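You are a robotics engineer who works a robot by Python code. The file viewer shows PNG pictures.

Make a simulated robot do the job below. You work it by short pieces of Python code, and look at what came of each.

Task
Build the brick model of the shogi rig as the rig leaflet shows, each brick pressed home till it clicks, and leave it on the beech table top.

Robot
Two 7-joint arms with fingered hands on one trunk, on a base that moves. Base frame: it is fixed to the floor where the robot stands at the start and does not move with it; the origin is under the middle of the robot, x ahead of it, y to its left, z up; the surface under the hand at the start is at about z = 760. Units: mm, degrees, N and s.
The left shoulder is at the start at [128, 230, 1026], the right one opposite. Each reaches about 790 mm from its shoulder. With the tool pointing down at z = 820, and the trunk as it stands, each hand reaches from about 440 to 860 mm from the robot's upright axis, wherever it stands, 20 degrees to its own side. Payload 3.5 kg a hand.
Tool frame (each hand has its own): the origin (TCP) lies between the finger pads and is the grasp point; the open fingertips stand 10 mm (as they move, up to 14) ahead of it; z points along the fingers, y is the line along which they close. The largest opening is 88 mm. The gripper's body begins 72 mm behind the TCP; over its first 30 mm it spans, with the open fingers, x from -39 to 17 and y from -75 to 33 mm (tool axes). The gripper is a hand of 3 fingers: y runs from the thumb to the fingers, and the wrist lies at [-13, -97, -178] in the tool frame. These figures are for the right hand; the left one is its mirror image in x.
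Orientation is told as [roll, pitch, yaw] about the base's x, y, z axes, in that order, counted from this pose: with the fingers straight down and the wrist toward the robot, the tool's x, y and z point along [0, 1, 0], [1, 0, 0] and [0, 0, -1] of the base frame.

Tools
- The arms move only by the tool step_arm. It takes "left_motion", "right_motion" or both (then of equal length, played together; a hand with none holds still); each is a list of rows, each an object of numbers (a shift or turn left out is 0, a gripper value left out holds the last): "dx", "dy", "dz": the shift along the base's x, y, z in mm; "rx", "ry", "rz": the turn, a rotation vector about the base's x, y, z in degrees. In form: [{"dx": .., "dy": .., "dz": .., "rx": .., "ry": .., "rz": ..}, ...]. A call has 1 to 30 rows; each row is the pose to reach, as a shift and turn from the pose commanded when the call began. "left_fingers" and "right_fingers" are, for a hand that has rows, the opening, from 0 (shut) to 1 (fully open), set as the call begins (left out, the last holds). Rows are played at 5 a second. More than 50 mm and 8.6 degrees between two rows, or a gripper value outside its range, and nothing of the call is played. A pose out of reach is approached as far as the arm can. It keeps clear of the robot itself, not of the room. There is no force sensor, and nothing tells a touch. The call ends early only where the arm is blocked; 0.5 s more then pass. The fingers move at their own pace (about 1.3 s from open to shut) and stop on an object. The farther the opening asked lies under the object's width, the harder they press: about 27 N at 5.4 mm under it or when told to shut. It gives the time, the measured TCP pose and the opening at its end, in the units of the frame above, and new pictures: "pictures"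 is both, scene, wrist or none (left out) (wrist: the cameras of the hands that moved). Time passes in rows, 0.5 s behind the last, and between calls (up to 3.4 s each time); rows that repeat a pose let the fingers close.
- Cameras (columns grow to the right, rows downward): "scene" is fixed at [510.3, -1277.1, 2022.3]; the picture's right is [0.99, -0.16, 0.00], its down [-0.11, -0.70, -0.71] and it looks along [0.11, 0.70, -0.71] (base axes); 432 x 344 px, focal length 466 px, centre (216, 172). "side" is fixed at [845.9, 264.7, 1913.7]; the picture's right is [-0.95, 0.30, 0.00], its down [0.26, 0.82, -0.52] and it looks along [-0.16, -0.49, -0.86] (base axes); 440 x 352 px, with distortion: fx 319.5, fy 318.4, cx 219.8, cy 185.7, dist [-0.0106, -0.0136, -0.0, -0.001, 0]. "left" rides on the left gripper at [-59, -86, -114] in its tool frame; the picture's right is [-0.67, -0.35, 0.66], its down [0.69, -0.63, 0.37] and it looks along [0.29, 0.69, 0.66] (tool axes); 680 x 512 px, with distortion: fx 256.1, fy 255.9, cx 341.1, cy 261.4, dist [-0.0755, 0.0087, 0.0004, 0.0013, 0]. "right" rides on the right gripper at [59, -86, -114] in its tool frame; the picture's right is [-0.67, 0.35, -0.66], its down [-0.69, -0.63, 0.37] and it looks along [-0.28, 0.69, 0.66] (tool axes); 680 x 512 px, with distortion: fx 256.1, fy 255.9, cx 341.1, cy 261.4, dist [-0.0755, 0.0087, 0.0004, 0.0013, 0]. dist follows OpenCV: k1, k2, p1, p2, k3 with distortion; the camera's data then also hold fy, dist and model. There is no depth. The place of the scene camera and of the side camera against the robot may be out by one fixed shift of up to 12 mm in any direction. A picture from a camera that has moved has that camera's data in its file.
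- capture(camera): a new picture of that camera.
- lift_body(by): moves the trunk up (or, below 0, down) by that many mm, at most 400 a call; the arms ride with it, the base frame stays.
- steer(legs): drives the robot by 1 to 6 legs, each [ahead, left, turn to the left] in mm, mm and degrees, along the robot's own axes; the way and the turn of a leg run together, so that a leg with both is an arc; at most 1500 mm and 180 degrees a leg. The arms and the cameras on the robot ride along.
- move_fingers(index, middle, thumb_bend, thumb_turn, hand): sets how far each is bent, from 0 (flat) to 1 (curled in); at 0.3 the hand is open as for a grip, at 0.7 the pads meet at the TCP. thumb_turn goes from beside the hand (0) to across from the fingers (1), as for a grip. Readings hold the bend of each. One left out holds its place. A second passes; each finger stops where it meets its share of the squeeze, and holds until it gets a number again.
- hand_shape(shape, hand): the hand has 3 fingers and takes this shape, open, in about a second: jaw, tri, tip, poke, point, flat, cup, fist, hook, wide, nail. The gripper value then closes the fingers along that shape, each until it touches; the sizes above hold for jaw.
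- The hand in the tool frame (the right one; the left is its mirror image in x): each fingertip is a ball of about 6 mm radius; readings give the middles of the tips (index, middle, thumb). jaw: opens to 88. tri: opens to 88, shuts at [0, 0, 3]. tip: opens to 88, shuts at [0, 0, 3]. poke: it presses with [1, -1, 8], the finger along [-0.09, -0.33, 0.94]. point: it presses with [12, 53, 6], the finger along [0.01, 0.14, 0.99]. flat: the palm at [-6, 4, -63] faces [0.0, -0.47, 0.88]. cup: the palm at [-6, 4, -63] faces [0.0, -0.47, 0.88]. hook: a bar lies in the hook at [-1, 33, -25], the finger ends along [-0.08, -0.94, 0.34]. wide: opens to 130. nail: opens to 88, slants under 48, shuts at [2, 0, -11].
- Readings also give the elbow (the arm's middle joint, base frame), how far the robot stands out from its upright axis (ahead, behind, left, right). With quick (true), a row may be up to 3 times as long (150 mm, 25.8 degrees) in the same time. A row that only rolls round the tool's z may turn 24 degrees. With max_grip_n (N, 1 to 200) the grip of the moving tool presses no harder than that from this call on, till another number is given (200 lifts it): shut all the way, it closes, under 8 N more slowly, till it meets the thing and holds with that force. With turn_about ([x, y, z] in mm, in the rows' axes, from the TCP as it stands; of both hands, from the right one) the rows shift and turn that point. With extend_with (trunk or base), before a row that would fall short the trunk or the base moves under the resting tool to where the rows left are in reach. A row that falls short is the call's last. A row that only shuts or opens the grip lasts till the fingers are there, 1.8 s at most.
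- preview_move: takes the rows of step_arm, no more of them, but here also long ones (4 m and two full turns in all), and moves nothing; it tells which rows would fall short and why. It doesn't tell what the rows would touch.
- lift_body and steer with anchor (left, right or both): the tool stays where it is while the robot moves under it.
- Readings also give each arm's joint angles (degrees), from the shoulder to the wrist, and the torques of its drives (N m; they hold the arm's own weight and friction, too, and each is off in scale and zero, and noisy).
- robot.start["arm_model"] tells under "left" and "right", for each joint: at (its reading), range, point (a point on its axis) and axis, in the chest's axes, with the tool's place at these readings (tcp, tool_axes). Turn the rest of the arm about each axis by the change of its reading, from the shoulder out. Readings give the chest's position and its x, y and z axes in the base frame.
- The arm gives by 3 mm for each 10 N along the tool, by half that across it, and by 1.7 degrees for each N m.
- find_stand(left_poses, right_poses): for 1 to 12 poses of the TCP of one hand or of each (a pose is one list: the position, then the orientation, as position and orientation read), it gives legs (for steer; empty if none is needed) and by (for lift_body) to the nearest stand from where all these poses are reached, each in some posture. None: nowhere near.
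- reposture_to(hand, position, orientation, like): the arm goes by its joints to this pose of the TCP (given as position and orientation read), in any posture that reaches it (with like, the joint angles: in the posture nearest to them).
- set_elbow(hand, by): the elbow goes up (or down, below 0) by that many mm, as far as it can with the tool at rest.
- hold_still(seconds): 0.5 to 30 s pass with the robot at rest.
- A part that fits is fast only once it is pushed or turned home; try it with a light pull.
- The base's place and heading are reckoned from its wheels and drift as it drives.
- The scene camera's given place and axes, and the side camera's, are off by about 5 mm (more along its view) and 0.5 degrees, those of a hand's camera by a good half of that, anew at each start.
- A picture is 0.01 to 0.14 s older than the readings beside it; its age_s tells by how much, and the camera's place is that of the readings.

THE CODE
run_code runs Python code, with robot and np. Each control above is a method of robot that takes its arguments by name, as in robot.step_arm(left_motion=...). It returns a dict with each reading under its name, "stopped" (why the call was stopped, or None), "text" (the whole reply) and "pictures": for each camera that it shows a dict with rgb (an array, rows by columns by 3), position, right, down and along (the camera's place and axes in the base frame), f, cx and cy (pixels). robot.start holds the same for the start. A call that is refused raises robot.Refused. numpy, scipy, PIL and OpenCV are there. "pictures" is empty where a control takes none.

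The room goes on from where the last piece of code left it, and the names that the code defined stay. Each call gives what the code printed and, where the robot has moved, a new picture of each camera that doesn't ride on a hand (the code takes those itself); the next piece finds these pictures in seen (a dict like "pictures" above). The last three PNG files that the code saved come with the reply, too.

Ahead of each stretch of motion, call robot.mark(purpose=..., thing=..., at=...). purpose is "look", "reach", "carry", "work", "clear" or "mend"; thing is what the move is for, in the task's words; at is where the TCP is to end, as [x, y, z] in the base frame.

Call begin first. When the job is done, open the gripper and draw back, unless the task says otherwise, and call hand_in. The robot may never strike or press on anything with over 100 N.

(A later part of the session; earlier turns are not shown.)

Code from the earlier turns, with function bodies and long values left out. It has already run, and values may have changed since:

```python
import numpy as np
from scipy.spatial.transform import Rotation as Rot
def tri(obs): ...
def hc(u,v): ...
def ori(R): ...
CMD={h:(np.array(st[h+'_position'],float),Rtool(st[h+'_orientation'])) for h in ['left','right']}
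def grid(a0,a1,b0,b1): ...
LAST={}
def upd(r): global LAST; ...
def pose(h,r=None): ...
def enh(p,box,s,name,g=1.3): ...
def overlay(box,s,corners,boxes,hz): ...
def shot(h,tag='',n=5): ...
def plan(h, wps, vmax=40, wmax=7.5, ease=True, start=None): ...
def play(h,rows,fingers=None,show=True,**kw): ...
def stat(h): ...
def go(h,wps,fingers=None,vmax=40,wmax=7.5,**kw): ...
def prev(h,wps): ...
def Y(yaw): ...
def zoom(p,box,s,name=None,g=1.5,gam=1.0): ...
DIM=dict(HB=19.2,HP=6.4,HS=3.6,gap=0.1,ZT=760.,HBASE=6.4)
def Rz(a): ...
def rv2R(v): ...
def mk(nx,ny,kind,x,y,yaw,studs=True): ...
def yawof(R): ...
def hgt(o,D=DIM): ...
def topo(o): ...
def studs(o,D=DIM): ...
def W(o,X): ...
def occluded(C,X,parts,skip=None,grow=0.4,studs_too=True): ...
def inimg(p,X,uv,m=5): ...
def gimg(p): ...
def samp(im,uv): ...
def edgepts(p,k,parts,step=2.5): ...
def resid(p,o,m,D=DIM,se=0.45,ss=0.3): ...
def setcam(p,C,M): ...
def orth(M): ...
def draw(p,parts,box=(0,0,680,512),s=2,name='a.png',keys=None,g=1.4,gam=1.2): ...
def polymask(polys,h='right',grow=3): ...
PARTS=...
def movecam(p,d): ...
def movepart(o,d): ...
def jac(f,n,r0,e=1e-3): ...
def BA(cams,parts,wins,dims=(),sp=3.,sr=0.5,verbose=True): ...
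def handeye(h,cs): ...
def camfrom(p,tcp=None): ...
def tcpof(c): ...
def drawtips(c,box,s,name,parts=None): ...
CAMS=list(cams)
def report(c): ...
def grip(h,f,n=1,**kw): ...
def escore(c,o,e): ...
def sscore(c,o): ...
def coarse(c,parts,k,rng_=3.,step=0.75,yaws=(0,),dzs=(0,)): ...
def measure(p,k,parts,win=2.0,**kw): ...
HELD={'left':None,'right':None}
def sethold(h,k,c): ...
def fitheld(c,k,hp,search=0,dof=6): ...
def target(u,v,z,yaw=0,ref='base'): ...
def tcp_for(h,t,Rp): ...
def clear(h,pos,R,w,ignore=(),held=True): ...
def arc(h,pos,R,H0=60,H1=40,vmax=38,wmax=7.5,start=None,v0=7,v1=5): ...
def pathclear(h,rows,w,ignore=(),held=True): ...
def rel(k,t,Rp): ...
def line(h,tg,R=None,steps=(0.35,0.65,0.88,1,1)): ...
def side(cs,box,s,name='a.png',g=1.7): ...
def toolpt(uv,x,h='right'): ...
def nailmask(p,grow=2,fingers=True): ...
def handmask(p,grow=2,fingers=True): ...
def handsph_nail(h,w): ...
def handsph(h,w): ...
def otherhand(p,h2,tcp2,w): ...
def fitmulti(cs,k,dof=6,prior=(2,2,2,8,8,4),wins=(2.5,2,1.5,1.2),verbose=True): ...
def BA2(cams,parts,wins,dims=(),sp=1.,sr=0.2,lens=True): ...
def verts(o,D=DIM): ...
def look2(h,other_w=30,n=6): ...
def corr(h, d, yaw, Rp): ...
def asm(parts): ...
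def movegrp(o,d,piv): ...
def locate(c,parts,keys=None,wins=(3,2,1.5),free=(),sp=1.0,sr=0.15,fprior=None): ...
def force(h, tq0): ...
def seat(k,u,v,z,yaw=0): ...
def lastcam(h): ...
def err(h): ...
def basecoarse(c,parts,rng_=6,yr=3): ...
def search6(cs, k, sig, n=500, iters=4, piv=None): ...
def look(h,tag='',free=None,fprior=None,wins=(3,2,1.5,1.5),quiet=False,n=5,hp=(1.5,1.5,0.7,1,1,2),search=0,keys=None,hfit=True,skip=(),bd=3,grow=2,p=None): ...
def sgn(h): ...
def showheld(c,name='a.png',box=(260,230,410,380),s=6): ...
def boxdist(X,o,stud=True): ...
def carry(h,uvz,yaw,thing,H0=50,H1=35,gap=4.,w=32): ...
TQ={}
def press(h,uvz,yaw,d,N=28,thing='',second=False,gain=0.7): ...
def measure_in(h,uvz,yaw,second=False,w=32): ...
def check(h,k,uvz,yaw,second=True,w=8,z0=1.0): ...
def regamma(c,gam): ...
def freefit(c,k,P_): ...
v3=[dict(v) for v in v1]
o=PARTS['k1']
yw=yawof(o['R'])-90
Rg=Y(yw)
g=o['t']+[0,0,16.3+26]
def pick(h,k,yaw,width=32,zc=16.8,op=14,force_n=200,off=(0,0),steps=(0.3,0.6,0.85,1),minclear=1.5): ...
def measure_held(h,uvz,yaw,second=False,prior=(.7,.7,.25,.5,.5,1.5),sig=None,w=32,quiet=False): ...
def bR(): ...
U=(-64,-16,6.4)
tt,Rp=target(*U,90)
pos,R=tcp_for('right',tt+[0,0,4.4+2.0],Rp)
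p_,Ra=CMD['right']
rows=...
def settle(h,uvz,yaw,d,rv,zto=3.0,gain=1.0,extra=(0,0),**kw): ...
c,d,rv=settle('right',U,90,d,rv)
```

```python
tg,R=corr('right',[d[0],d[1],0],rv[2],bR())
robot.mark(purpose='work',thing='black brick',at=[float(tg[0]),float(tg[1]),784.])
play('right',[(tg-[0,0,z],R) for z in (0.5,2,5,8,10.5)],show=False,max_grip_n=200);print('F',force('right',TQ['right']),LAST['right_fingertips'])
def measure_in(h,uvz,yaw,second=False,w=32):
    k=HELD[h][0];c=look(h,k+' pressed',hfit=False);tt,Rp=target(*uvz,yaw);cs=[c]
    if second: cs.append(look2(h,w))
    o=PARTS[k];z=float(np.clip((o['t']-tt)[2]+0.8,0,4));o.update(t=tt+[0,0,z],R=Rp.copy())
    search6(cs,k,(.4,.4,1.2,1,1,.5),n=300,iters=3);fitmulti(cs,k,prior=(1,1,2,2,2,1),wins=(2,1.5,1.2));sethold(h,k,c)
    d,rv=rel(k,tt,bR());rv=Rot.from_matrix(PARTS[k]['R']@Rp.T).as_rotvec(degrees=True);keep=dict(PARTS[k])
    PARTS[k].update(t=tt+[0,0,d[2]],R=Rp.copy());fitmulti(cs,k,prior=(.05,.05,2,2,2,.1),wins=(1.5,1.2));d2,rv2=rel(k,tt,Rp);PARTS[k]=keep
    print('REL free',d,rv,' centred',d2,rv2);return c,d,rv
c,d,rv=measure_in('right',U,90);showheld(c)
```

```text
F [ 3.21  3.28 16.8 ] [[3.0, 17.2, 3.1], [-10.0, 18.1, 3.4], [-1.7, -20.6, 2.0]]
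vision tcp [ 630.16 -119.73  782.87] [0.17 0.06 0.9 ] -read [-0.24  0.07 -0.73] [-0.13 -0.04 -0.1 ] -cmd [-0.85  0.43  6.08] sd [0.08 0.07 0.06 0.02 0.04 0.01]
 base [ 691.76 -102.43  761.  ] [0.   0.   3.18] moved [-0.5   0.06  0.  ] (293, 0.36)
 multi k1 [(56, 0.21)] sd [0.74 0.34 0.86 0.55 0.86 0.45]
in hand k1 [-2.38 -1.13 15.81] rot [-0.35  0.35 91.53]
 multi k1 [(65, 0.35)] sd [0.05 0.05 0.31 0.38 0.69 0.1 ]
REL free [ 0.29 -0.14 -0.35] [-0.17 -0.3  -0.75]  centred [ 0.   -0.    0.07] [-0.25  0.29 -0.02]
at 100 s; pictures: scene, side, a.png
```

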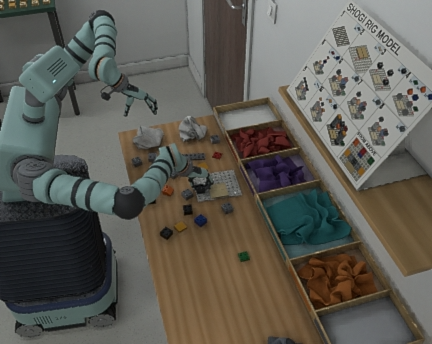

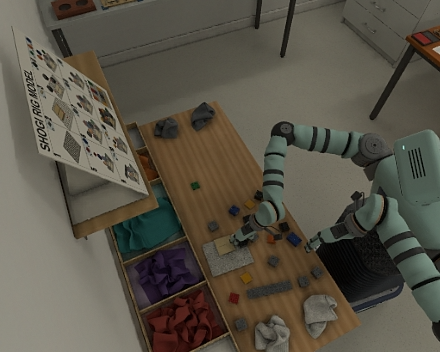

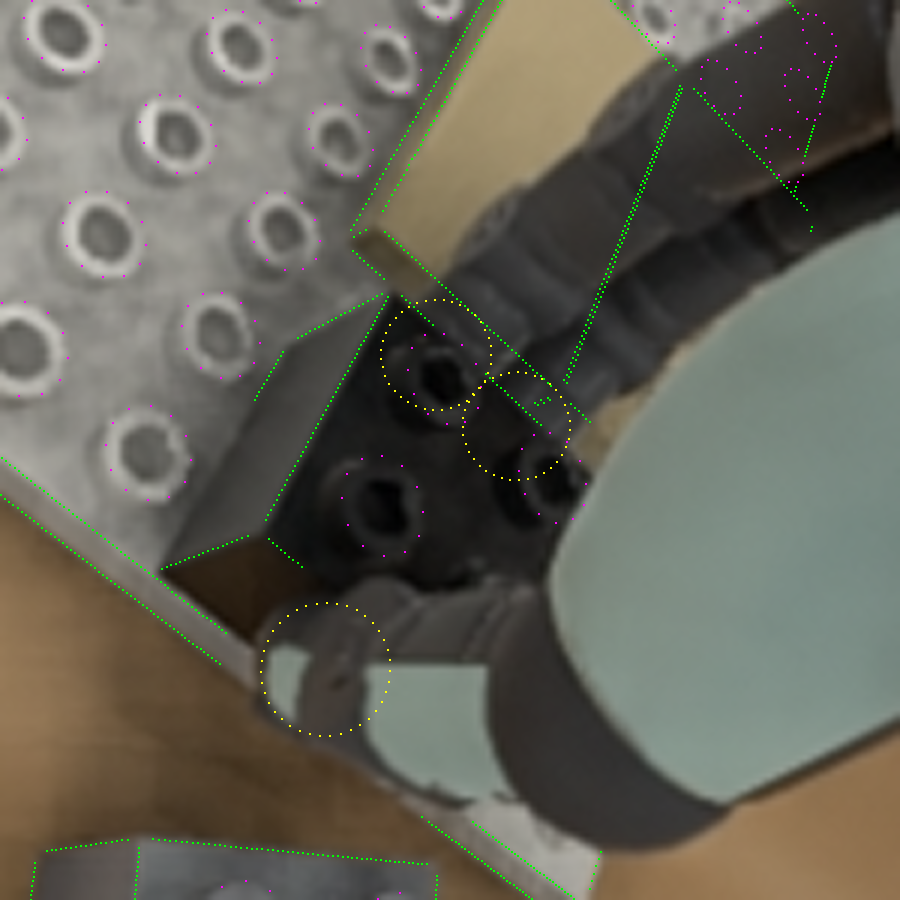

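```python
def finish(h,uvz,yaw,extra=4.0,thing=''):
    # last firm push, then take the load off
    k=HELD[h][0];p_,R=CMD[h];zc=tcpof(lastcam(h))[0][2]
    rows=[(p_-[0,0,extra*0.6],R),(p_-[0,0,extra],R),(p_-[0,0,extra],R)] if extra>0 else []
    rows+=[(np.r_[p_[:2],(p_[2]-extra+zc)/2],R),(np.r_[p_[:2],zc-0.3],R)]
    play(h,rows,show=False);print('F',force(h,TQ[h]))
    HELD[h]=None;seat(k,*uvz,yaw)
def togo(h,k,yaw,thing,up=22,H0=25,H1=25,hz=44,op=46,ign=(),zc=16.8,dry=False):
    # let go, rise straight, and arc to above the next part
    o=PARTS[k];Rg=Y(yaw);g=o['t']-Rg@[-1.0*sgn(h),0,0]+[0,0,hz];p_,R=CMD[h]
    st0=(p_+[0,0,up],R)
    rows=[(p_,R),(p_+[0,0,2],R),(p_+[0,0,0.45*up],R),st0]+arc(h,g,Rg,H0,H1,start=st0,v0=14,wmax=8.2)
    cl_=pathclear(h,rows[3:],op,ign);print('clear',cl_,'at grip',clear(h,g-[0,0,hz-zc],Rg,op,(k,)));t=prev(h,rows[:30]);print(t)
    if dry: return rows
    if min(x[0] for x in cl_)<3 or 'every row' not in t: raise RuntimeError('path')
    robot.mark(purpose='reach',thing=thing,at=[float(x) for x in g-[0,0,hz-zc]])
    play(h,rows,fingers=op/88)
    c=look(h,'over '+k,free={k:3});print(k,PARTS[k]['t'],yawof(PARTS[k]['R']),c['fit'].get(k));return c
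finish('right',U,90)
for yw in (1.1,91.1): print(clear('right',PARTS['k2']['t']+[0,0,16.8],Y(yw),46,('k2',)))
c=togo('right','k2',yawof(PARTS['k2']['R']),'second black brick')
def verify(k,cs,sig=None):
    keep=dict(PARTS[k])
    if sig: search6(cs,k,sig,n=200,iters=3)
    fitmulti(cs,k,prior=(.05,.05,2,2,2,.1),wins=(2,1.5,1.2));print('seat of',k,*rel(k,keep['t'],keep['R']));PARTS[k]=keep
verify('k1',[c]);draw(c,PARTS,(200,120,480,400),4,'a.png');
```

```text
F [2.15 2.2  1.4 ]
(17.9, 'blue2')
(9.2, 'g3')
clear [(8.4, 'k1'), (16.7, 'k1'), (20.9, 'k1'), (29.4, 'g3'), (28.3, 'k2'), (23.4, 'k2'), (18.8, 'k2'), (15.0, 'k2')] at grip (18.8, 'blue2')
every row is in reach
right t 105.0 at [ 575.1 -206.9  806.1] [0.2, -0.1, 1.1] err [ 1.08 -0.31  1.1 ] [ 0.2  -0.1   0.15] w 46.2
vision tcp [ 574.74 -207.47  805.98] [0.25 0.09 1.11] -read [-0.36 -0.57 -0.12] [0.04 0.19 0.01] -cmd [ 0.72 -0.88  0.98] sd [0.1  0.07 0.07 0.02 0.03 0.01]
k2 [ 574.06 -207.34  761.  ] 0.8786937905726252 (86, 0.15)
 multi k1 [(76, 0.32)] sd [0.05 0.05 0.3  0.46 0.8  0.1 ]
seat of k1 [ 0.   -0.    1.39] [-0.33 -0.7  -0.01]
at 105 s; pictures: scene, side, a.png
```

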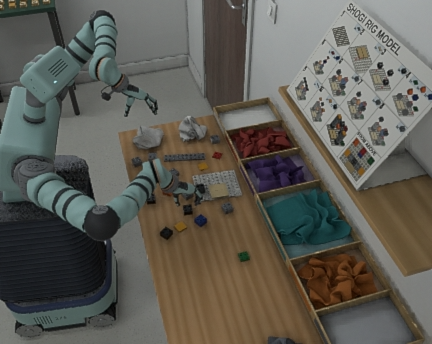

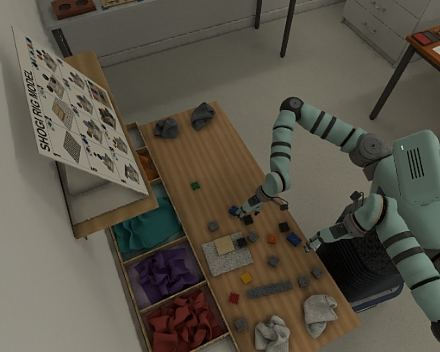

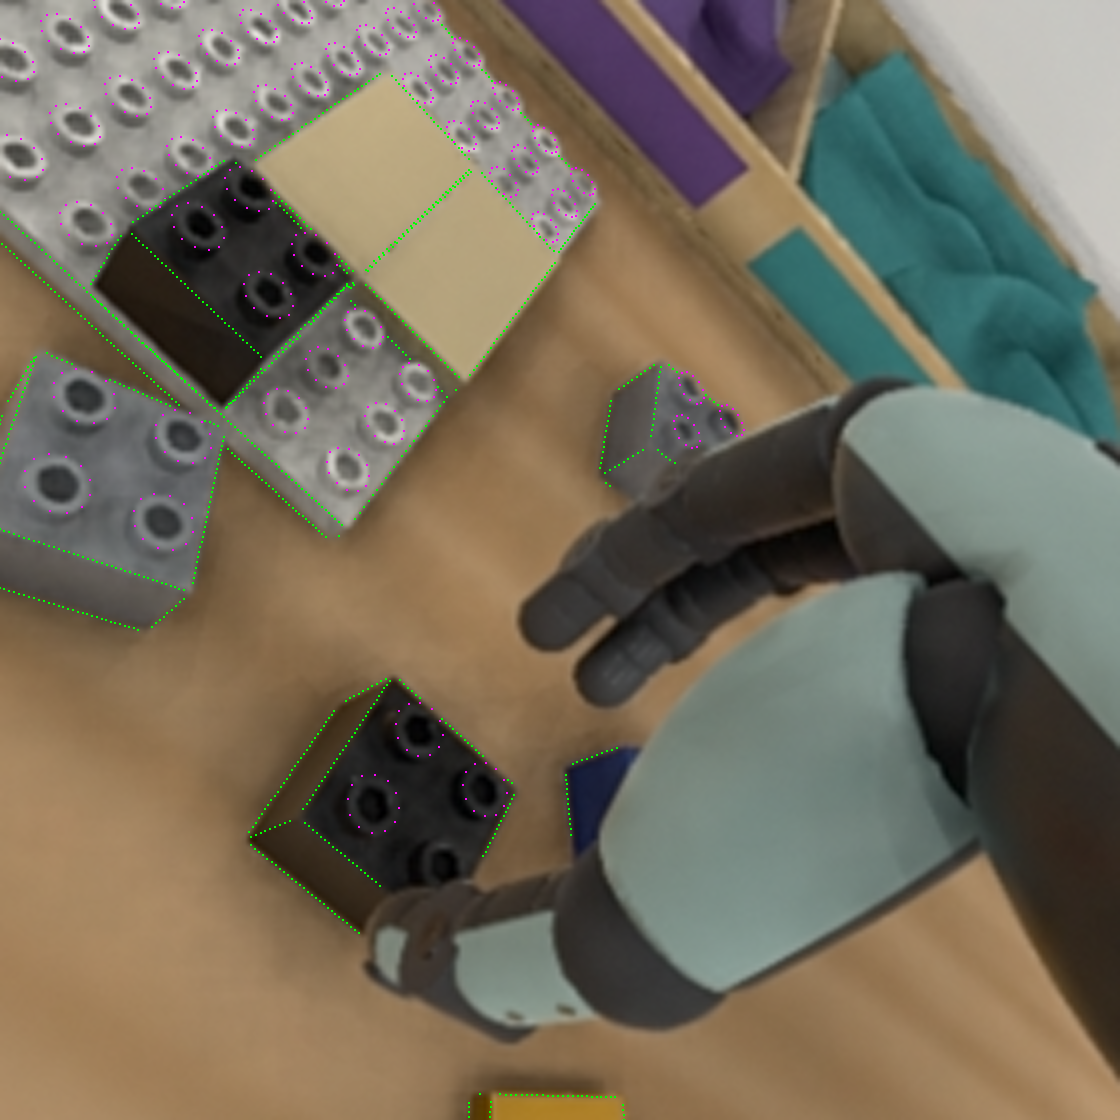

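```python
c=locate(c,PARTS,[k for k in PARTS if k!='k1'],(2.5,2,1.5),{'base':3,'k2':3});CAMS[-1]=c;print(PARTS['base']['t'],yawof(PARTS['base']['R']),c['fit']['base'],c['fsd'])
verify('k1',[c]);cl=look2('right',46);verify('k1',[cl]);verify('k1',[c,cl])
zoom(c,(205,150,305,260),9,'a.png',1.6,1.4);draw(c,PARTS,(205,150,305,260),9,'b.png');
```

```text
[ 693.08 -102.78  761.  ] 2.747027135802475 (315, 0.45) {'base': array([0.08, 0.08, 0.07]), 'k2': array([0.12, 0.1 , 0.47])}
 multi k1 [(82, 0.23)] sd [0.05 0.05 0.3  0.46 0.78 0.1 ]
seat of k1 [0.   0.   0.37] [-0.73 -0.13 -0.01]
 multi k1 [(33, 0.19)] sd [0.05 0.05 0.73 1.02 1.69 0.1 ]
seat of k1 [-0.   -0.    0.35] [0.03 0.02 0.  ]
 multi k1 [(82, 0.25), (33, 0.26)] sd [0.05 0.05 0.28 0.41 0.74 0.1 ]
seat of k1 [ 0.   -0.    0.36] [-0.66 -0.08 -0.01]
at 105 s; pictures: a.png, b.png
```

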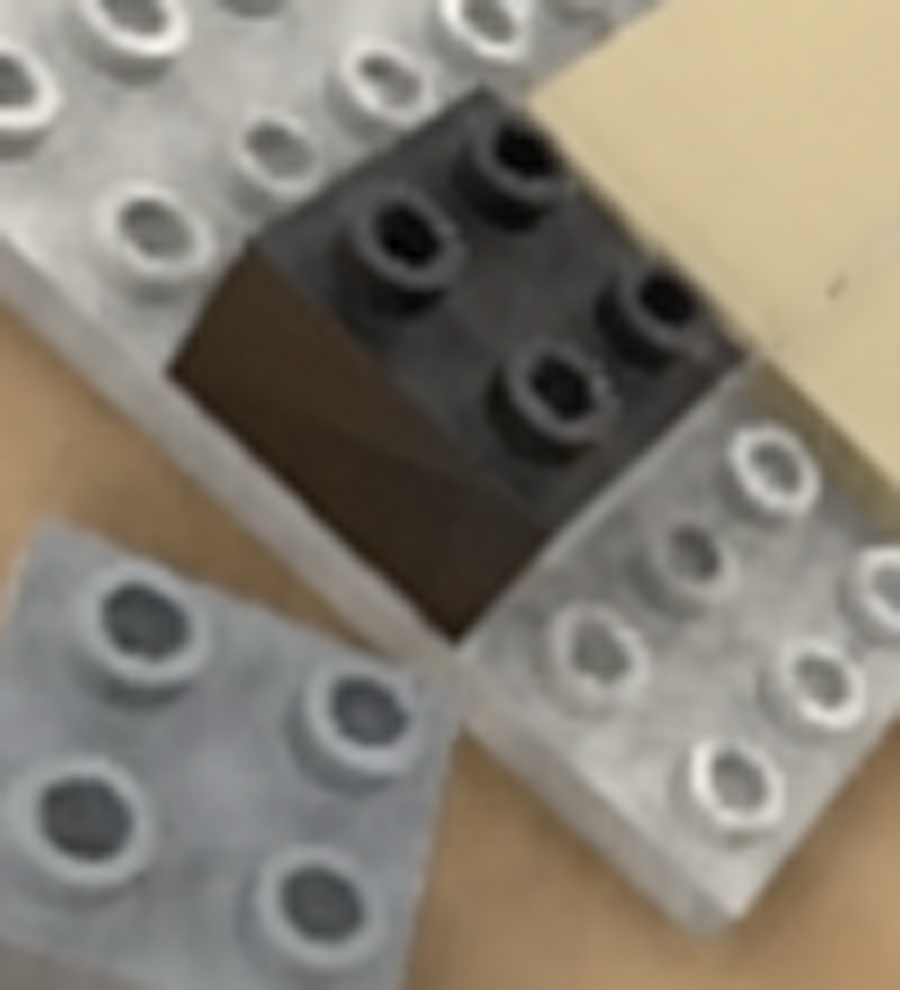

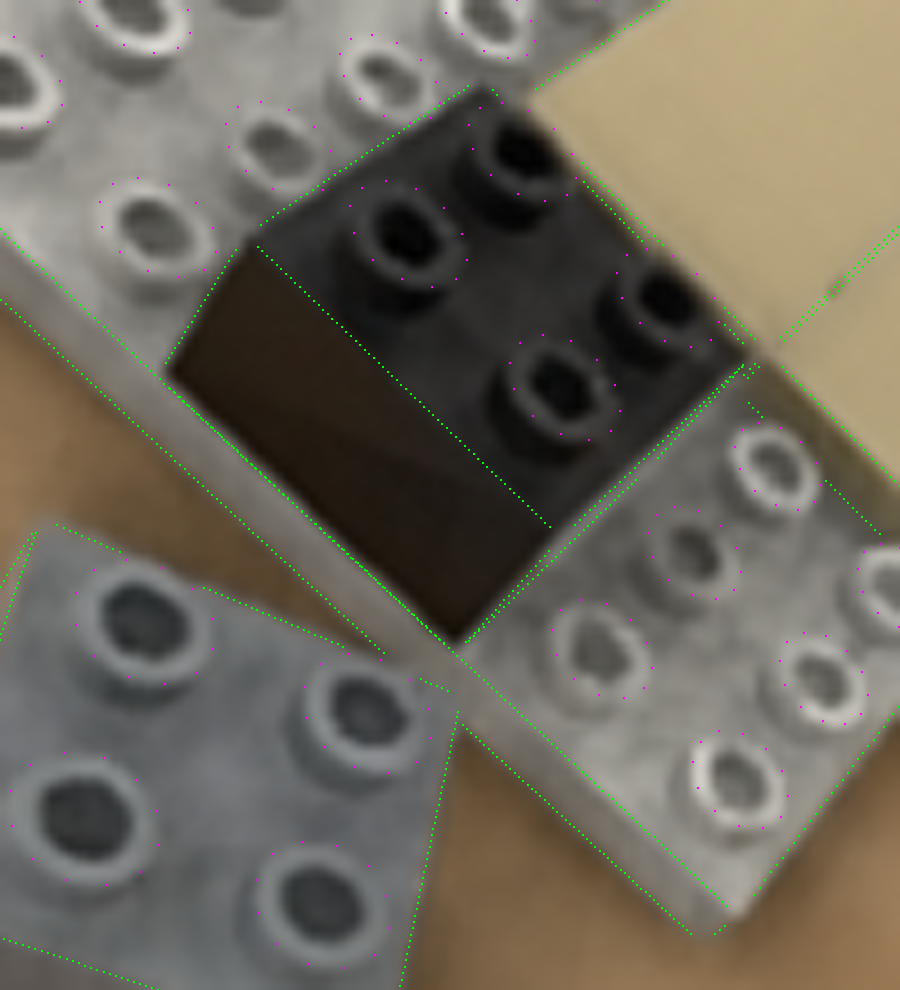

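```python
v_in1=[v for v in v3 if v.get('tag')=='in1'][0];v_l=[v for v in v3 if v.get('tag')=='start'][0];v_k1=[x for x in CAMS if x.get('tag')=='over k1'][0]
z4=lambda u,v:np.array([200+(u+.5)/4-.5,120+(v+.5)/4-.5]);z35=lambda u,v:np.array([130+(u+.5)/3.5-.5,80+(v+.5)/3.5-.5])
print('purple TR',tri([(c,z4(747,168)),(v_in1,hc(640,483)),(v_l,hc(864,252))]))
print('purple BR',tri([(c,z4(698,207)),(v_in1,hc(627,491)),(v_l,hc(871,265))]))
print('purple TL',tri([(v_k1,z35(907,382)),(v_in1,hc(503,335)),(v_l,hc(763,375))]))
print('junction',tri([(v_k1,z35(890,335)),(v_in1,hc(497,310)),(v_l,hc(751,381))]))
_look=look
import types
def look(h,tag='',free=None,fprior=None,wins=(3,2,1.5,1.5),quiet=False,n=5,hp=(1.5,1.5,0.7,1,1,2),search=0,keys=None,hfit=True,skip=(),bd=3,grow=2,p=None):
    p=p or shot(h,tag,n);c=camfrom(p);c['mask']=handmask(c,grow);c['hmask']=handmask(c,fingers=False);c['cmd']=CMD[h]
    k=HELD[h][0] if HELD[h] else None
    def put():
        pos,R=tcpof(c);PARTS[k].update(t=pos+R@HELD[h][1],R=R@HELD[h][2],on='hand')
    if k: put()
    ks=[a for a in (keys or PARTS) if a!=k and PARTS[a].get('on') not in('hand','wall') and a not in skip]
    fr=dict(free or {});fp=dict(fprior or {});b0=dict(PARTS['base']);A=asm(PARTS)
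    lo=[a for a in ks if a not in A and a not in fr]
    if lo: c=locate(c,PARTS,lo,(3,2))
    if bd:
        fr['base']=bd;fp['base']=[2,2,1] if bd==3 else [3,3,3,3,3,2]
        if np.linalg.norm(c['position']-b0['t'])<260: basecoarse(c,PARTS)
        else: fp['base']=[.5,.5,.3]
    c=locate(c,PARTS,ks,wins,fr,fprior=fp)
    if not quiet:
        report(c)
        if 'base' in fr: print(' base',PARTS['base']['t'],Rot.from_matrix(PARTS['base']['R']).as_euler('xyz',degrees=True),'moved',PARTS['base']['t']-b0['t'],c['fit'].get('base'))
    if k:
        put()
        if hfit: fitheld(c,k,hp,search);sethold(h,k,c)
    CAMS.append(c);return c
c=pick('right','k2',yawof(PARTS['k2']['R']));showheld(c)
```

```text
purple TR (array([ 809.45, -185.94,  795.79]), [array([-0.5,  0.3]), array([-0.3, -0.3]), array([ 0. , -0.6])])
purple BR (array([ 814.84, -186.48,  773.07]), [array([ 0. , -0.2]), array([0. , 0.2]), array([-0.1,  0. ])])
purple TL (array([789.86, -35.04, 795.96]), [array([-0.3,  0.2]), array([ 0.3, -0.9]), array([ 0.5, -0. ])])
junction (array([793.26, -19.25, 800.26]), [array([1.6, 1.1]), array([-0.4,  0.7]), array([-1.,  1.])])
clear (18.9, 'blue2')
right t 107.3 at [ 572.4 -206.3  778.7] [0.2, 0.0, 1.1] err [-1.33 -0.4   1.2 ] [0.2  0.   0.28] w 25.3
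[[5.8, 17.0, 2.7], [-8.7, 17.6, 2.6], [0.2, -21.2, 1.5]]
vision tcp [ 572.91 -207.03  777.75] [0.23 0.04 1.07] -read [ 0.51 -0.73 -0.95] [ 0.03  0.04 -0.03] -cmd [-0.82 -1.14  0.25] sd [0.07 0.06 0.06 0.02 0.03 0.01]
 base [ 693.11 -102.77  761.  ] [0.   0.   2.73] moved [0.03 0.01 0.  ] (317, 0.46)
 held fit {'k2': (70, 0.16)} {'k2': array([0.14, 0.08, 0.47])}
in hand k2 [-0.3  -2.27 16.75] rot [-0.23 -0.04 -0.51]
at 107 s; pictures: scene, side, a.png
```

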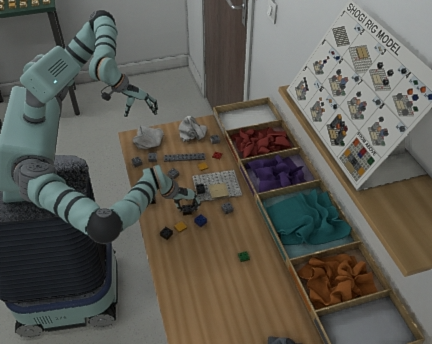

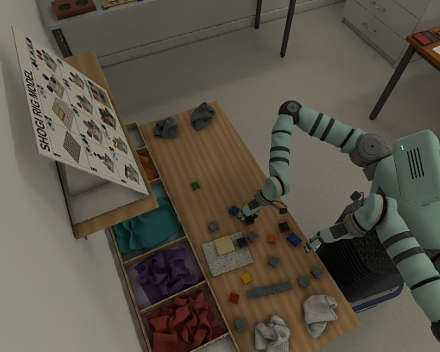

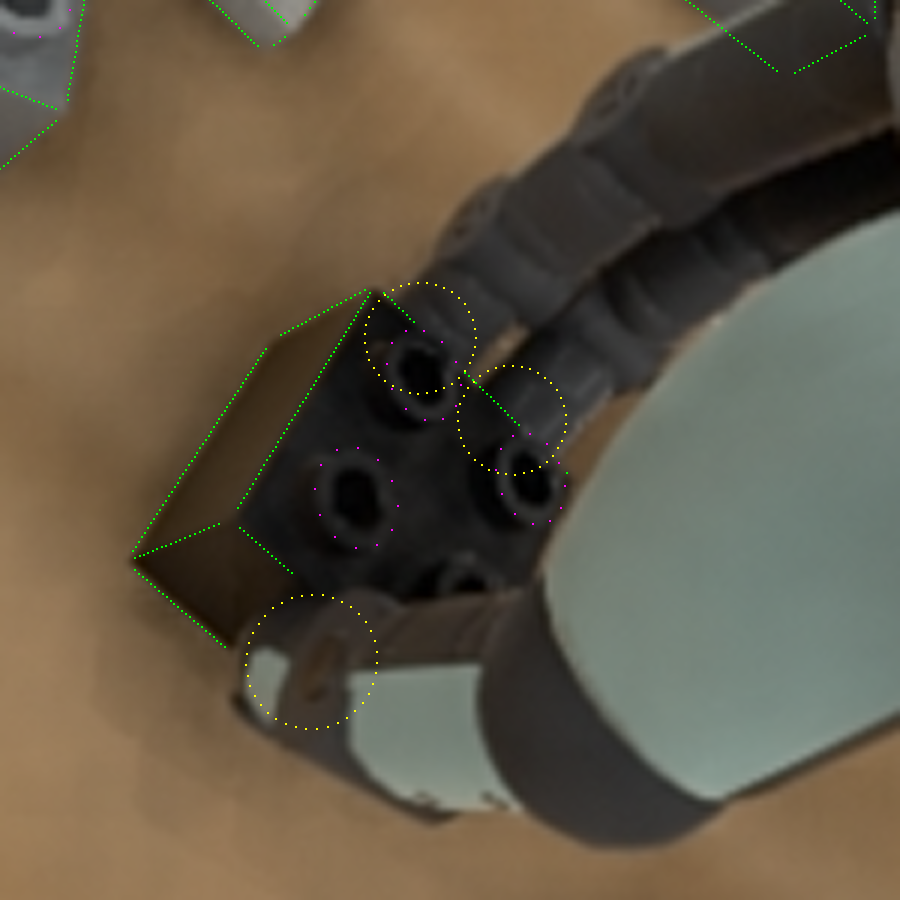

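```python
z6=lambda u,v:np.array([260+(u+.5)/6-.5,230+(v+.5)/6-.5])
for nm,uv,xs in [('DIP',(475,215),(10,11.5,13)),('PIP',(615,90),(11,12.5,14)),('thumb IP',(322,668),(6,7.5,9))]:
    print(nm,[toolpt(z6(*uv),x).round(1).tolist() for x in xs])
z5=lambda u,v:np.array([240+(u+.5)/5-.5,220+(v+.5)/5-.5])
print('w76 PIP/DIP',[toolpt(z5(665,65),12.5).round(1),toolpt(z5(570,125),11).round(1)])
WALL=dict(nx=6,ny=80,kind='W',studs=False,t=None,R=Rz(7.4),on='wall');WALL['t']=np.array([789.9,-35.,761.])+Rz(7.4)@[48,0,0]
_hgt=hgt
def hgt(o,D=DIM): return 39.5 if o['kind']=='W' else _hgt(o,D)
_clear=clear
def clear(h,pos,R,w,ignore=(),held=True):
    b=_clear(h,pos,R,w,ignore,held);S=handsph(h,w);d=(boxdist(pos+S[:,:3]@R.T,WALL)-S[:,3]).min()
    return b if b[0]<d else (round(float(d),1),'wall')
tt,Rp=target(64,-16,6.4);pos,R=tcp_for('right',tt,Rp);print(pos,clear('right',pos,R,26,('base',)),clear('right',pos,R,40,('base',)),clear('right',pos,R,46,('base',)))
```

```text
DIP [[10.0, 29.8, -3.6], [11.5, 26.3, -7.1], [13.0, 22.8, -10.6]]
PIP [[11.0, 39.3, -22.4], [12.5, 35.4, -25.4], [14.0, 31.5, -28.3]]
thumb IP [[6.0, -28.7, -12.5], [7.5, -30.3, -15.4], [9.0, -31.9, -18.4]]
w76 PIP/DIP [array([ 12.5,  44.5, -30.9]), array([ 11. ,  47.3, -10.8])]
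[ 760.07 -115.34  784.15] (-0.4, 'wall') (-4.1, 'wall') (-4.9, 'wall')
at 107 s; pictures: none, as the robot has not moved
```

```python
def _handsph(h,w):
    sg=1 if h=='right' else -1;y=w/2+5.5;S=[]
    def cap(a,b,ra,rb,n=5):
        for t in np.linspace(0,1,n): S.append(np.r_[np.array(a)*(1-t)+np.array(b)*t,ra*(1-t)+rb*t])
    for x in(5,-9):
        a=(sg*x,y,3.3);d=(sg*x,0.8*y+12,-7-(y-18)*.15);b=(sg*(x+(1 if x>0 else -2)),0.35*y+29.5,-25-(y-18)*.23);c_=(sg*(x+(3 if x>0 else -4)),26,-66)
        cap(a,d,5.5,7,4);cap(d,b,7,8);cap(b,c_,8,11)
    y=-(w/2+6.5);a=(0,y,3);b=(0,0.55*y-20,-16);c_=(0,0.3*y-33,-45);d=(-3*sg,-45,-85);cap(a,b,7,9);cap(b,c_,9,11);cap(c_,d,12,22)
    S.append([59*sg,-86,-114,25]);S.append([-6*sg,-5,-85,25])
    return np.array(S)
def carry(h,uvz,yaw,thing,H0=50,H1=35,gap=2.5,w=26,dyaw=0.,dry=False,**kw):
    tt,Rp=target(*uvz,yaw);pos,R=tcp_for(h,tt+[0,0,4.4+gap],Rz(-dyaw)@Rp)
    rows=arc(h,pos+[0,0,4],R,H0,H1,wmax=8.2,v1=7)+[(pos+[0,0,1.2],R),(pos,R)]
    cl_=pathclear(h,rows,w);t=prev(h,rows[:30]);print('clear',cl_,t)
    if dry: return rows
    if min(x[0] for x in cl_)<1.5 or 'every row' not in t: raise RuntimeError('too close')
    robot.mark(purpose='carry',thing=thing,at=[float(x) for x in pos-[0,0,4.4+gap]])
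    play(h,rows)
    return measure_held(h,uvz,yaw,**kw)
U=(0,48,6.4)
c,d,rv=carry('right',U,0,'second black brick',H0=65,H1=45,dyaw=0.8);showheld(c)
```

```text
clear [(24.1, 'blue2'), (25.2, 'g3'), (15.7, 'g3'), (16.7, 'k1'), (19.9, 'k1'), (18.2, 'k1'), (20.0, 'k1'), (23.3, 'base'), (13.3, 'base'), (6.5, 'base'), (3.7, 'base'), (2.5, 'base')] every row is in reach
right t 110.0 at [693.4 -54.6 790.4] [0.4, 0.2, 2.5] err [ 0.3  -0.1  -0.65] [0.16 0.16 0.06] w 20.5
vision tcp [692.67 -54.61 791.3 ] [0.27 0.3  2.54] -read [-0.73 -0.01  0.9 ] [-0.13  0.1   0.04] -cmd [-0.42 -0.11  0.24] sd [0.18 0.11 0.15 0.02 0.07 0.03]
 base [ 692.87 -102.93  761.  ] [0.   0.   2.78] moved [-0.24 -0.16  0.  ] (298, 0.24)
 multi k2 [(26, 0.52)] sd [0.34 0.21 0.24 0.45 0.5  0.78]
in hand k2 [ 0.37 -2.28 16.78] rot [-0.24 -0.06 -0.32]
REL [-0.22  0.74  7.13] [ 0.02  0.25 -0.55]
at 110 s; pictures: scene, side, a.png
```

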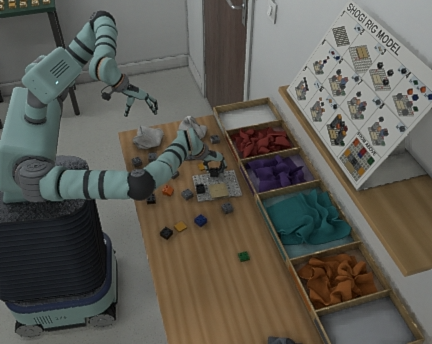

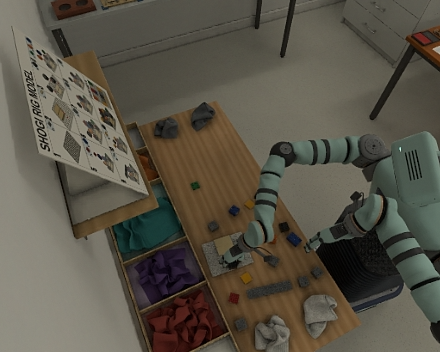

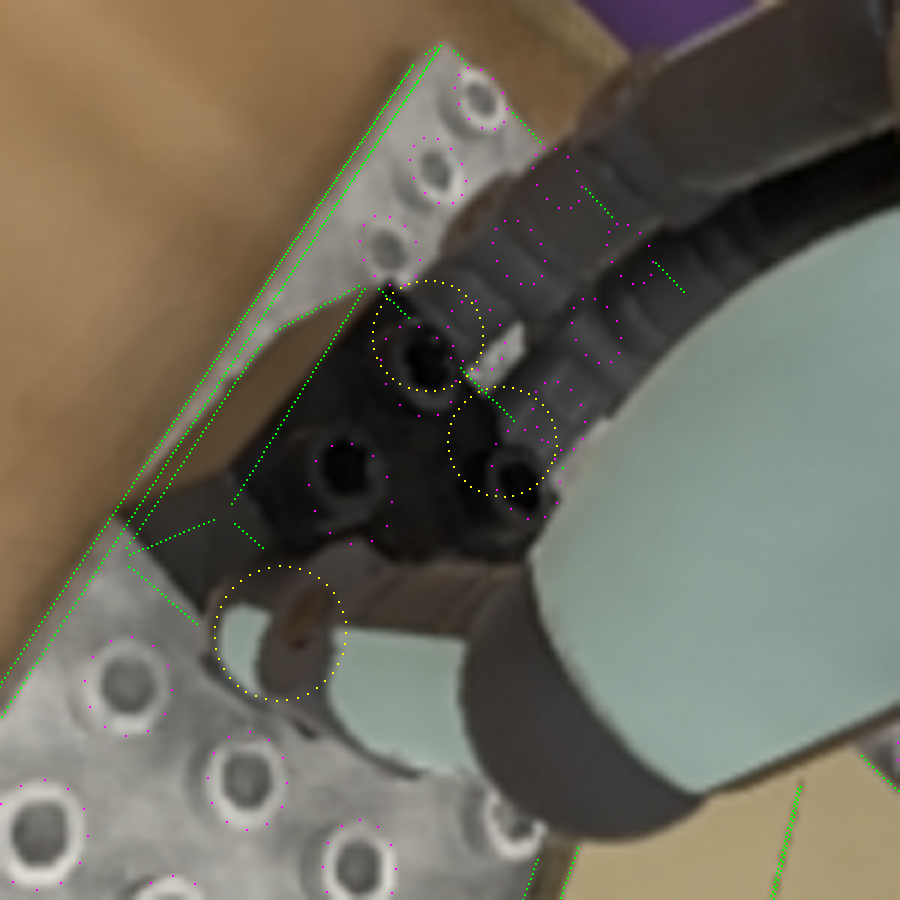

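```python
print(LAST['right_fingertips'],LAST['right_bend'])
def wide(cs,k,yaws=range(-15,16,3),r=3):
    q=dict(cs[0]);q['mask']=q['hmask'] if PARTS[k].get('on')=='hand' else q['mask'];coarse(q,PARTS,k,r,1.0,yaws);search6(cs,k,(.7,.7,.3,1,1,2),n=300,iters=3)
wide([c],'k2');fitmulti([c],'k2',prior=(1,1,.5,2,2,3));sethold('right','k2',c)
p_,R=CMD['right']
play('right',[(p_,R)]*3,max_grip_n=12);print(LAST['right_fingertips'],LAST['right_bend'])
c=look('right','k2 hover',hfit=False);wide([c],'k2',range(-9,10,3));fitmulti([c],'k2',prior=(1,1,.5,2,2,3));sethold('right','k2',c)
tt,Rp=target(*U);print(rel('k2',tt,Rp));showheld(c)
```

```text
[[5.2, 17.8, 2.5], [-9.1, 14.9, 3.2], [4.1, -20.8, 2.0]] [0.59, 0.62, 0.56, 0.98]
 multi k2 [(65, 0.16)] sd [0.36 0.2  0.42 0.53 0.78 0.49]
in hand k2 [ 2.1  -2.13 16.82] rot [ 1.93  1.25 -8.4 ]
right t 111.1 at [693.7 -54.8 790.8] [0.4, 0.2, 2.5] err [ 0.6  -0.3  -0.25] [0.16 0.16 0.06] w 24.0
[[5.2, 16.4, 3.1], [-9.8, 15.5, 3.6], [-0.5, -21.0, 1.9]] [0.59, 0.61, 0.56, 1.0]
vision tcp [692.87 -54.45 790.65] [0.28 0.3  2.54] -read [-0.83  0.35 -0.15] [-0.12  0.09  0.04] -cmd [-0.23  0.05 -0.4 ] sd [0.17 0.11 0.14 0.02 0.07 0.03]
 base [ 692.86 -102.95  761.  ] [0.   0.   2.77] moved [-0.01 -0.02  0.  ] (291, 0.22)
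 multi k2 [(65, 0.16)] sd [0.34 0.19 0.42 0.49 0.64 0.51]
in hand k2 [-0.7  -1.57 17.62] rot [ 1.23  0.44 -0.25]
(array([ 0.69, -0.16,  5.63]), array([ 1.51,  0.73, -0.49]))
at 111 s; pictures: scene, side, a.png
```

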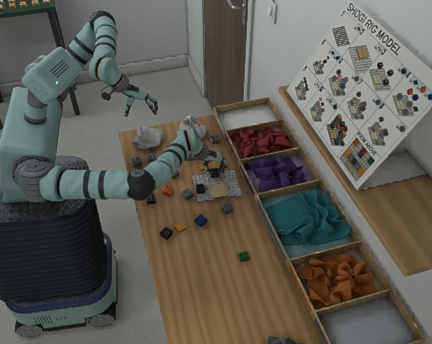

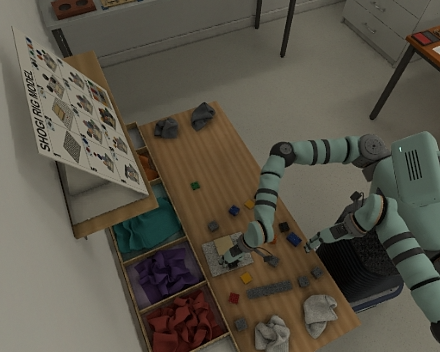

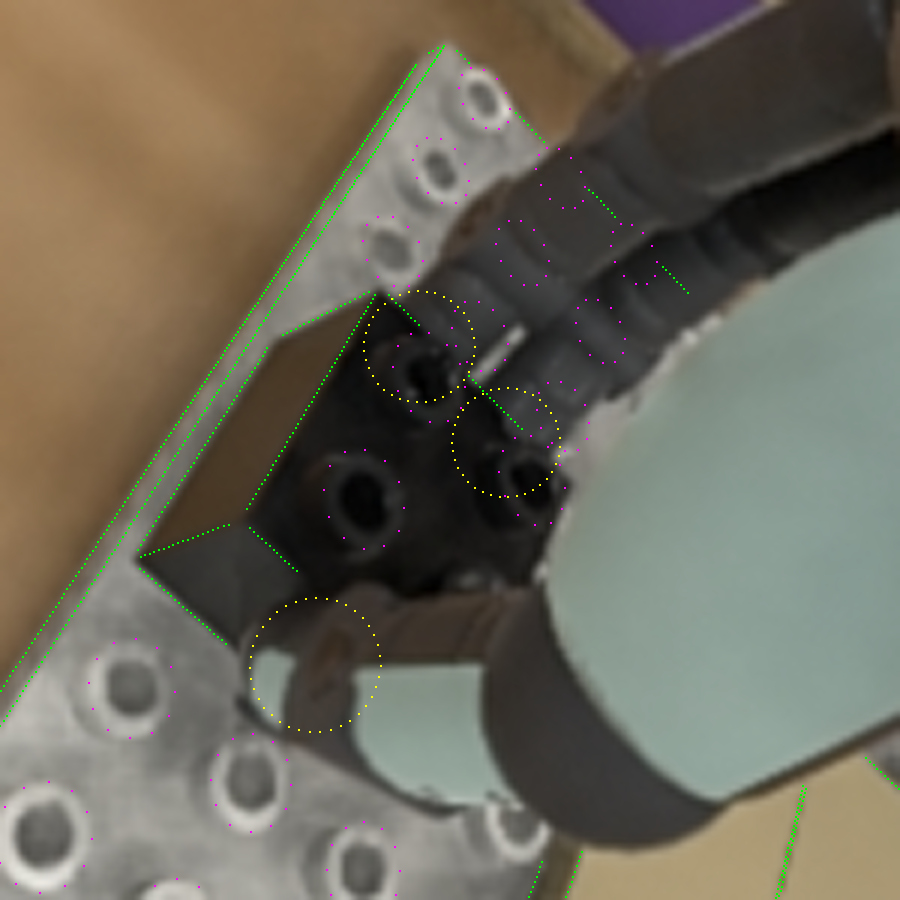

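```python
cl=look2('right',26);fitmulti([c,cl],'k2',prior=(1,1,.5,2,2,3));sethold('right','k2',c);d,rv=rel('k2',tt,Rp);print(d,rv)
c,d,rv=settle('right',U,0,d*[0.7,1,1],rv,zto=2.8,second=True,prior=(.7,.7,.4,.7,.7,1.5));showheld(c)
```

```text
multi k2 [(65, 0.17), (12, 0.16)] sd [0.34 0.19 0.41 0.49 0.64 0.51]
in hand k2 [-0.7  -1.57 17.61] rot [ 1.22  0.41 -0.23]
[ 0.69 -0.16  5.65] [ 1.5   0.7  -0.47]
F [1.03 0.28 0.81]
vision tcp [692.42 -53.86 788.2 ] [0.27 0.35 3.03] -read [-0.28 -0.36 -0.4 ] [-0.03  0.05  0.13] -cmd [-0.18  0.49 -0.01] sd [0.17 0.11 0.14 0.02 0.07 0.03]
 base [ 692.58 -102.79  761.  ] [0.   0.   2.89] moved [-0.28  0.16  0.  ] (292, 0.2)
 multi k2 [(65, 0.22), (12, 0.19)] sd [0.29 0.17 0.34 0.41 0.51 0.49]
in hand k2 [-1.02 -1.45 17.55] rot [ 0.98  0.57 -0.3 ]
REL [ 0.75 -0.06  3.26] [ 1.2   0.98 -0.17]
at 112 s; pictures: scene, side, a.png
```

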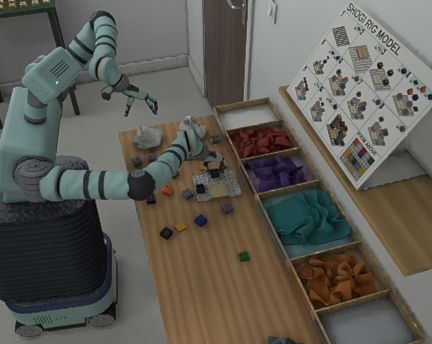

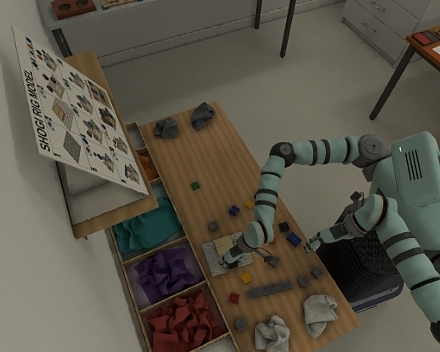

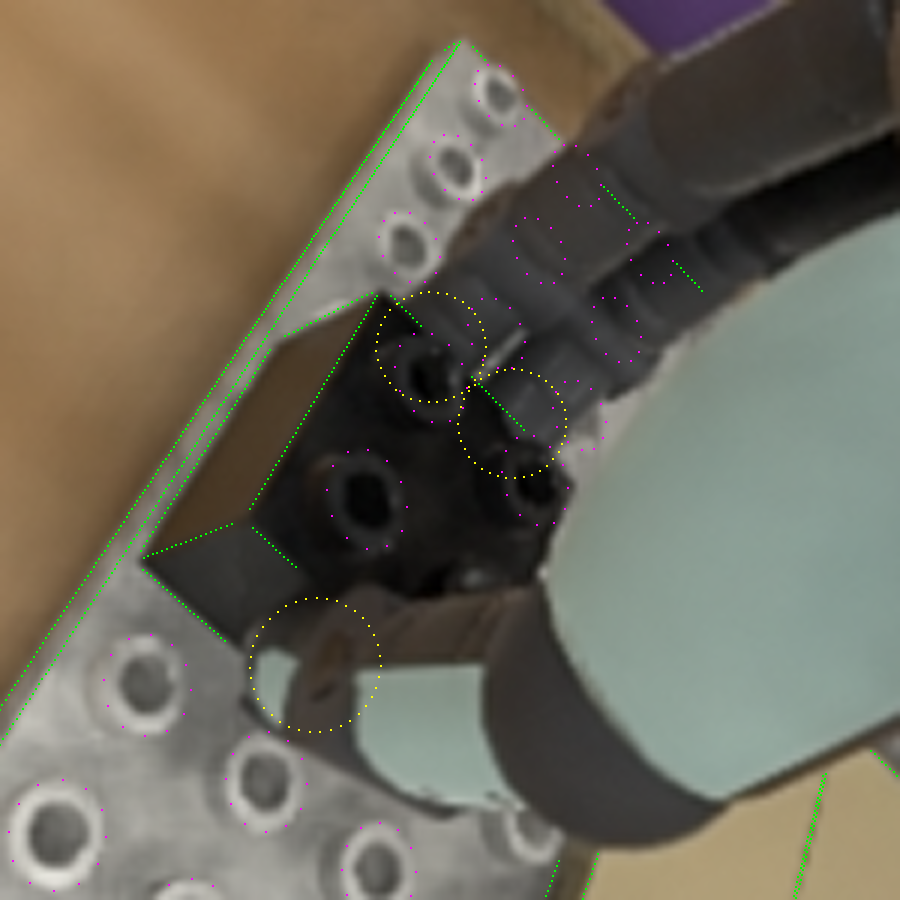

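```python
def push(h,uvz,yaw,d,N=24,thing='',corrg=0.3,gripn=None,second=False,w=26):
    p_,R=CMD[h];tg=p_-bR()@[d[0]*corrg,d[1]*corrg,0];zc=tcpof(lastcam(h))[0][2];dz=p_[2]-(zc-d[2]-0.33*N-1.2)
    robot.mark(purpose='work',thing=thing,at=[float(tg[0]),float(tg[1]),float(zc-d[2])])
    kw={} if gripn is None else dict(max_grip_n=gripn)
    play(h,[(tg-[0,0,dz*s],R) for s in(0.08,0.25,0.55,0.85,1)],show=False,**kw);print('F',force(h,TQ[h]),LAST[h+'_fingertips'])
    return measure_in(h,uvz,yaw,second,w)
c,d,rv=push('right',U,0,d,26,'second black brick',gripn=18);showheld(c)
```

```text
F [-1.07 -1.15 19.81] [[5.2, 16.6, 3.5], [-8.8, 16.0, 2.4], [-0.5, -21.0, 1.9]]
vision tcp [692.3  -53.73 782.49] [ 0.27 -0.02  3.08] -read [-0.9   0.27  0.49] [-0.03  0.08 -0.12] -cmd [-0.08  0.61  7.33] sd [0.16 0.1  0.14 0.02 0.07 0.02]
 base [ 692.49 -102.72  761.  ] [0.   0.   2.88] moved [-0.09  0.07  0.  ] (313, 0.25)
 multi k2 [(44, 0.22)] sd [0.79 0.41 0.88 0.82 0.85 0.52]
in hand k2 [-1.11 -1.69 15.63] rot [-0.55 -0.02 -0.44]
 multi k2 [(64, 0.21)] sd [0.05 0.05 0.28 0.37 0.77 0.1 ]
REL free [ 0.58 -0.11 -0.54] [-0.28 -0.05 -0.23]  centred [0.01 0.   0.17] [-0.62  0.14 -0.01]
at 113 s; pictures: scene, side, a.png
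```

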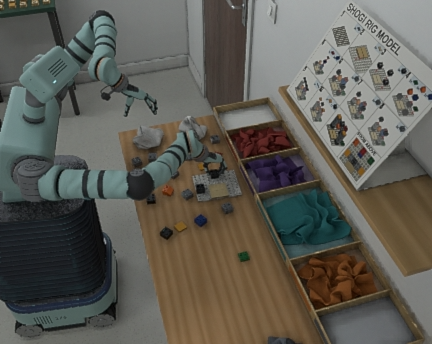

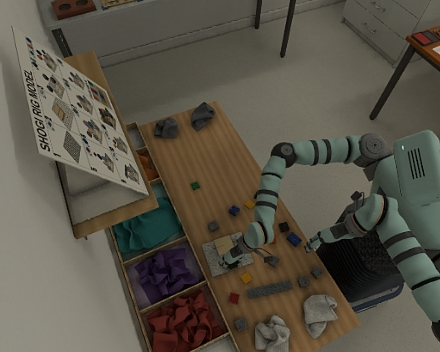

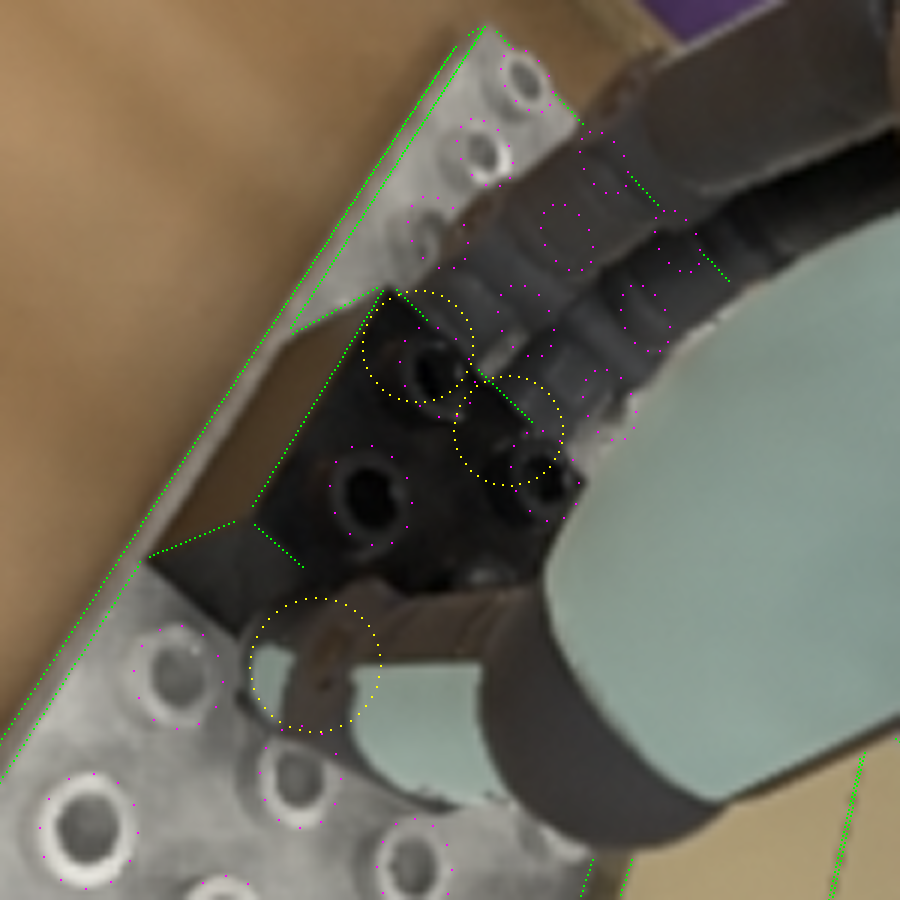

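```python
p_,R=CMD['right'];zc=tcpof(c)[0][2];b=PARTS['base']
def moved(s,dz):
    Q=Rz(9.1*s);ctr=b['t']+np.array([-11.5,0,0])*s;q=ctr+Q@(p_-b['t']);return (np.r_[q[:2],zc+dz],Q@R)
rows=[(p_-[0,0,2],R),(p_-[0,0,3.5],R),(p_-[0,0,3.5],R),(np.r_[p_[:2],zc-4],R),moved(0,1.0),moved(0,2.5)]+[moved(s,2.5) for s in (0.15,0.4,0.65,0.88,1)]+[moved(1,1.2),moved(1,0.3)]
robot.mark(purpose='work',thing='baseplate',at=[float(x) for x in rows[-1][0]])
play('right',rows);print(force('right',TQ['right']))
HELD['right']=None;seat('k2',*U);piv=b['t'].copy()
for m in asm(PARTS): PARTS[m]=movegrp(PARTS[m],np.array([-11.5,0,9.1]),piv)
c=look('right','base moved',grow=4);print(c['fit']);verify('k2',[c]);cl=look2('right',26)
draw(c,PARTS,(150,150,500,500),3,'a.png');draw(cl,PARTS,(380,130,560,290),6,'b.png');
```

```text
right t 116.1 at [672.7 -55.1 784.8] [0.3, 0.3, 11.9] err [-0.52 -0.13  2.01] [ 0.01  0.27 -0.11] w 22.7
[ 0.09 -0.68  0.66]
vision tcp [672.42 -55.04 783.65] [ 0.36  0.28 11.93] -read [-0.28  0.06 -1.15] [ 0.07 -0.    0.03] -cmd [-0.81 -0.07  0.86] sd [0.13 0.07 0.09 0.02 0.05 0.02]
 base [ 679.89 -103.37  761.  ] [ 0.    0.   11.36] moved [-1.1  -0.65  0.  ] (282, 0.24)
{'base': (282, 0.24), 'tanA': (93, 0.27), 'tanB': (77, 0.36), 'yelB': (100, 0.3), 'red': (79, 0.28), 'beam': (267, 0.36), 'g1': (100, 0.42), 'g2': (78, 0.25), 'g4': (132, 0.59), 'k1': (86, 0.31), 'k2': (45, 0.62)}
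 multi k2 [(46, 0.17)] sd [0.05 0.05 0.43 0.46 0.72 0.1 ]
seat of k2 [0.   0.01 0.33] [-0.72  0.18 -0.01]
at 116 s; pictures: scene, side, a.png, b.png
```

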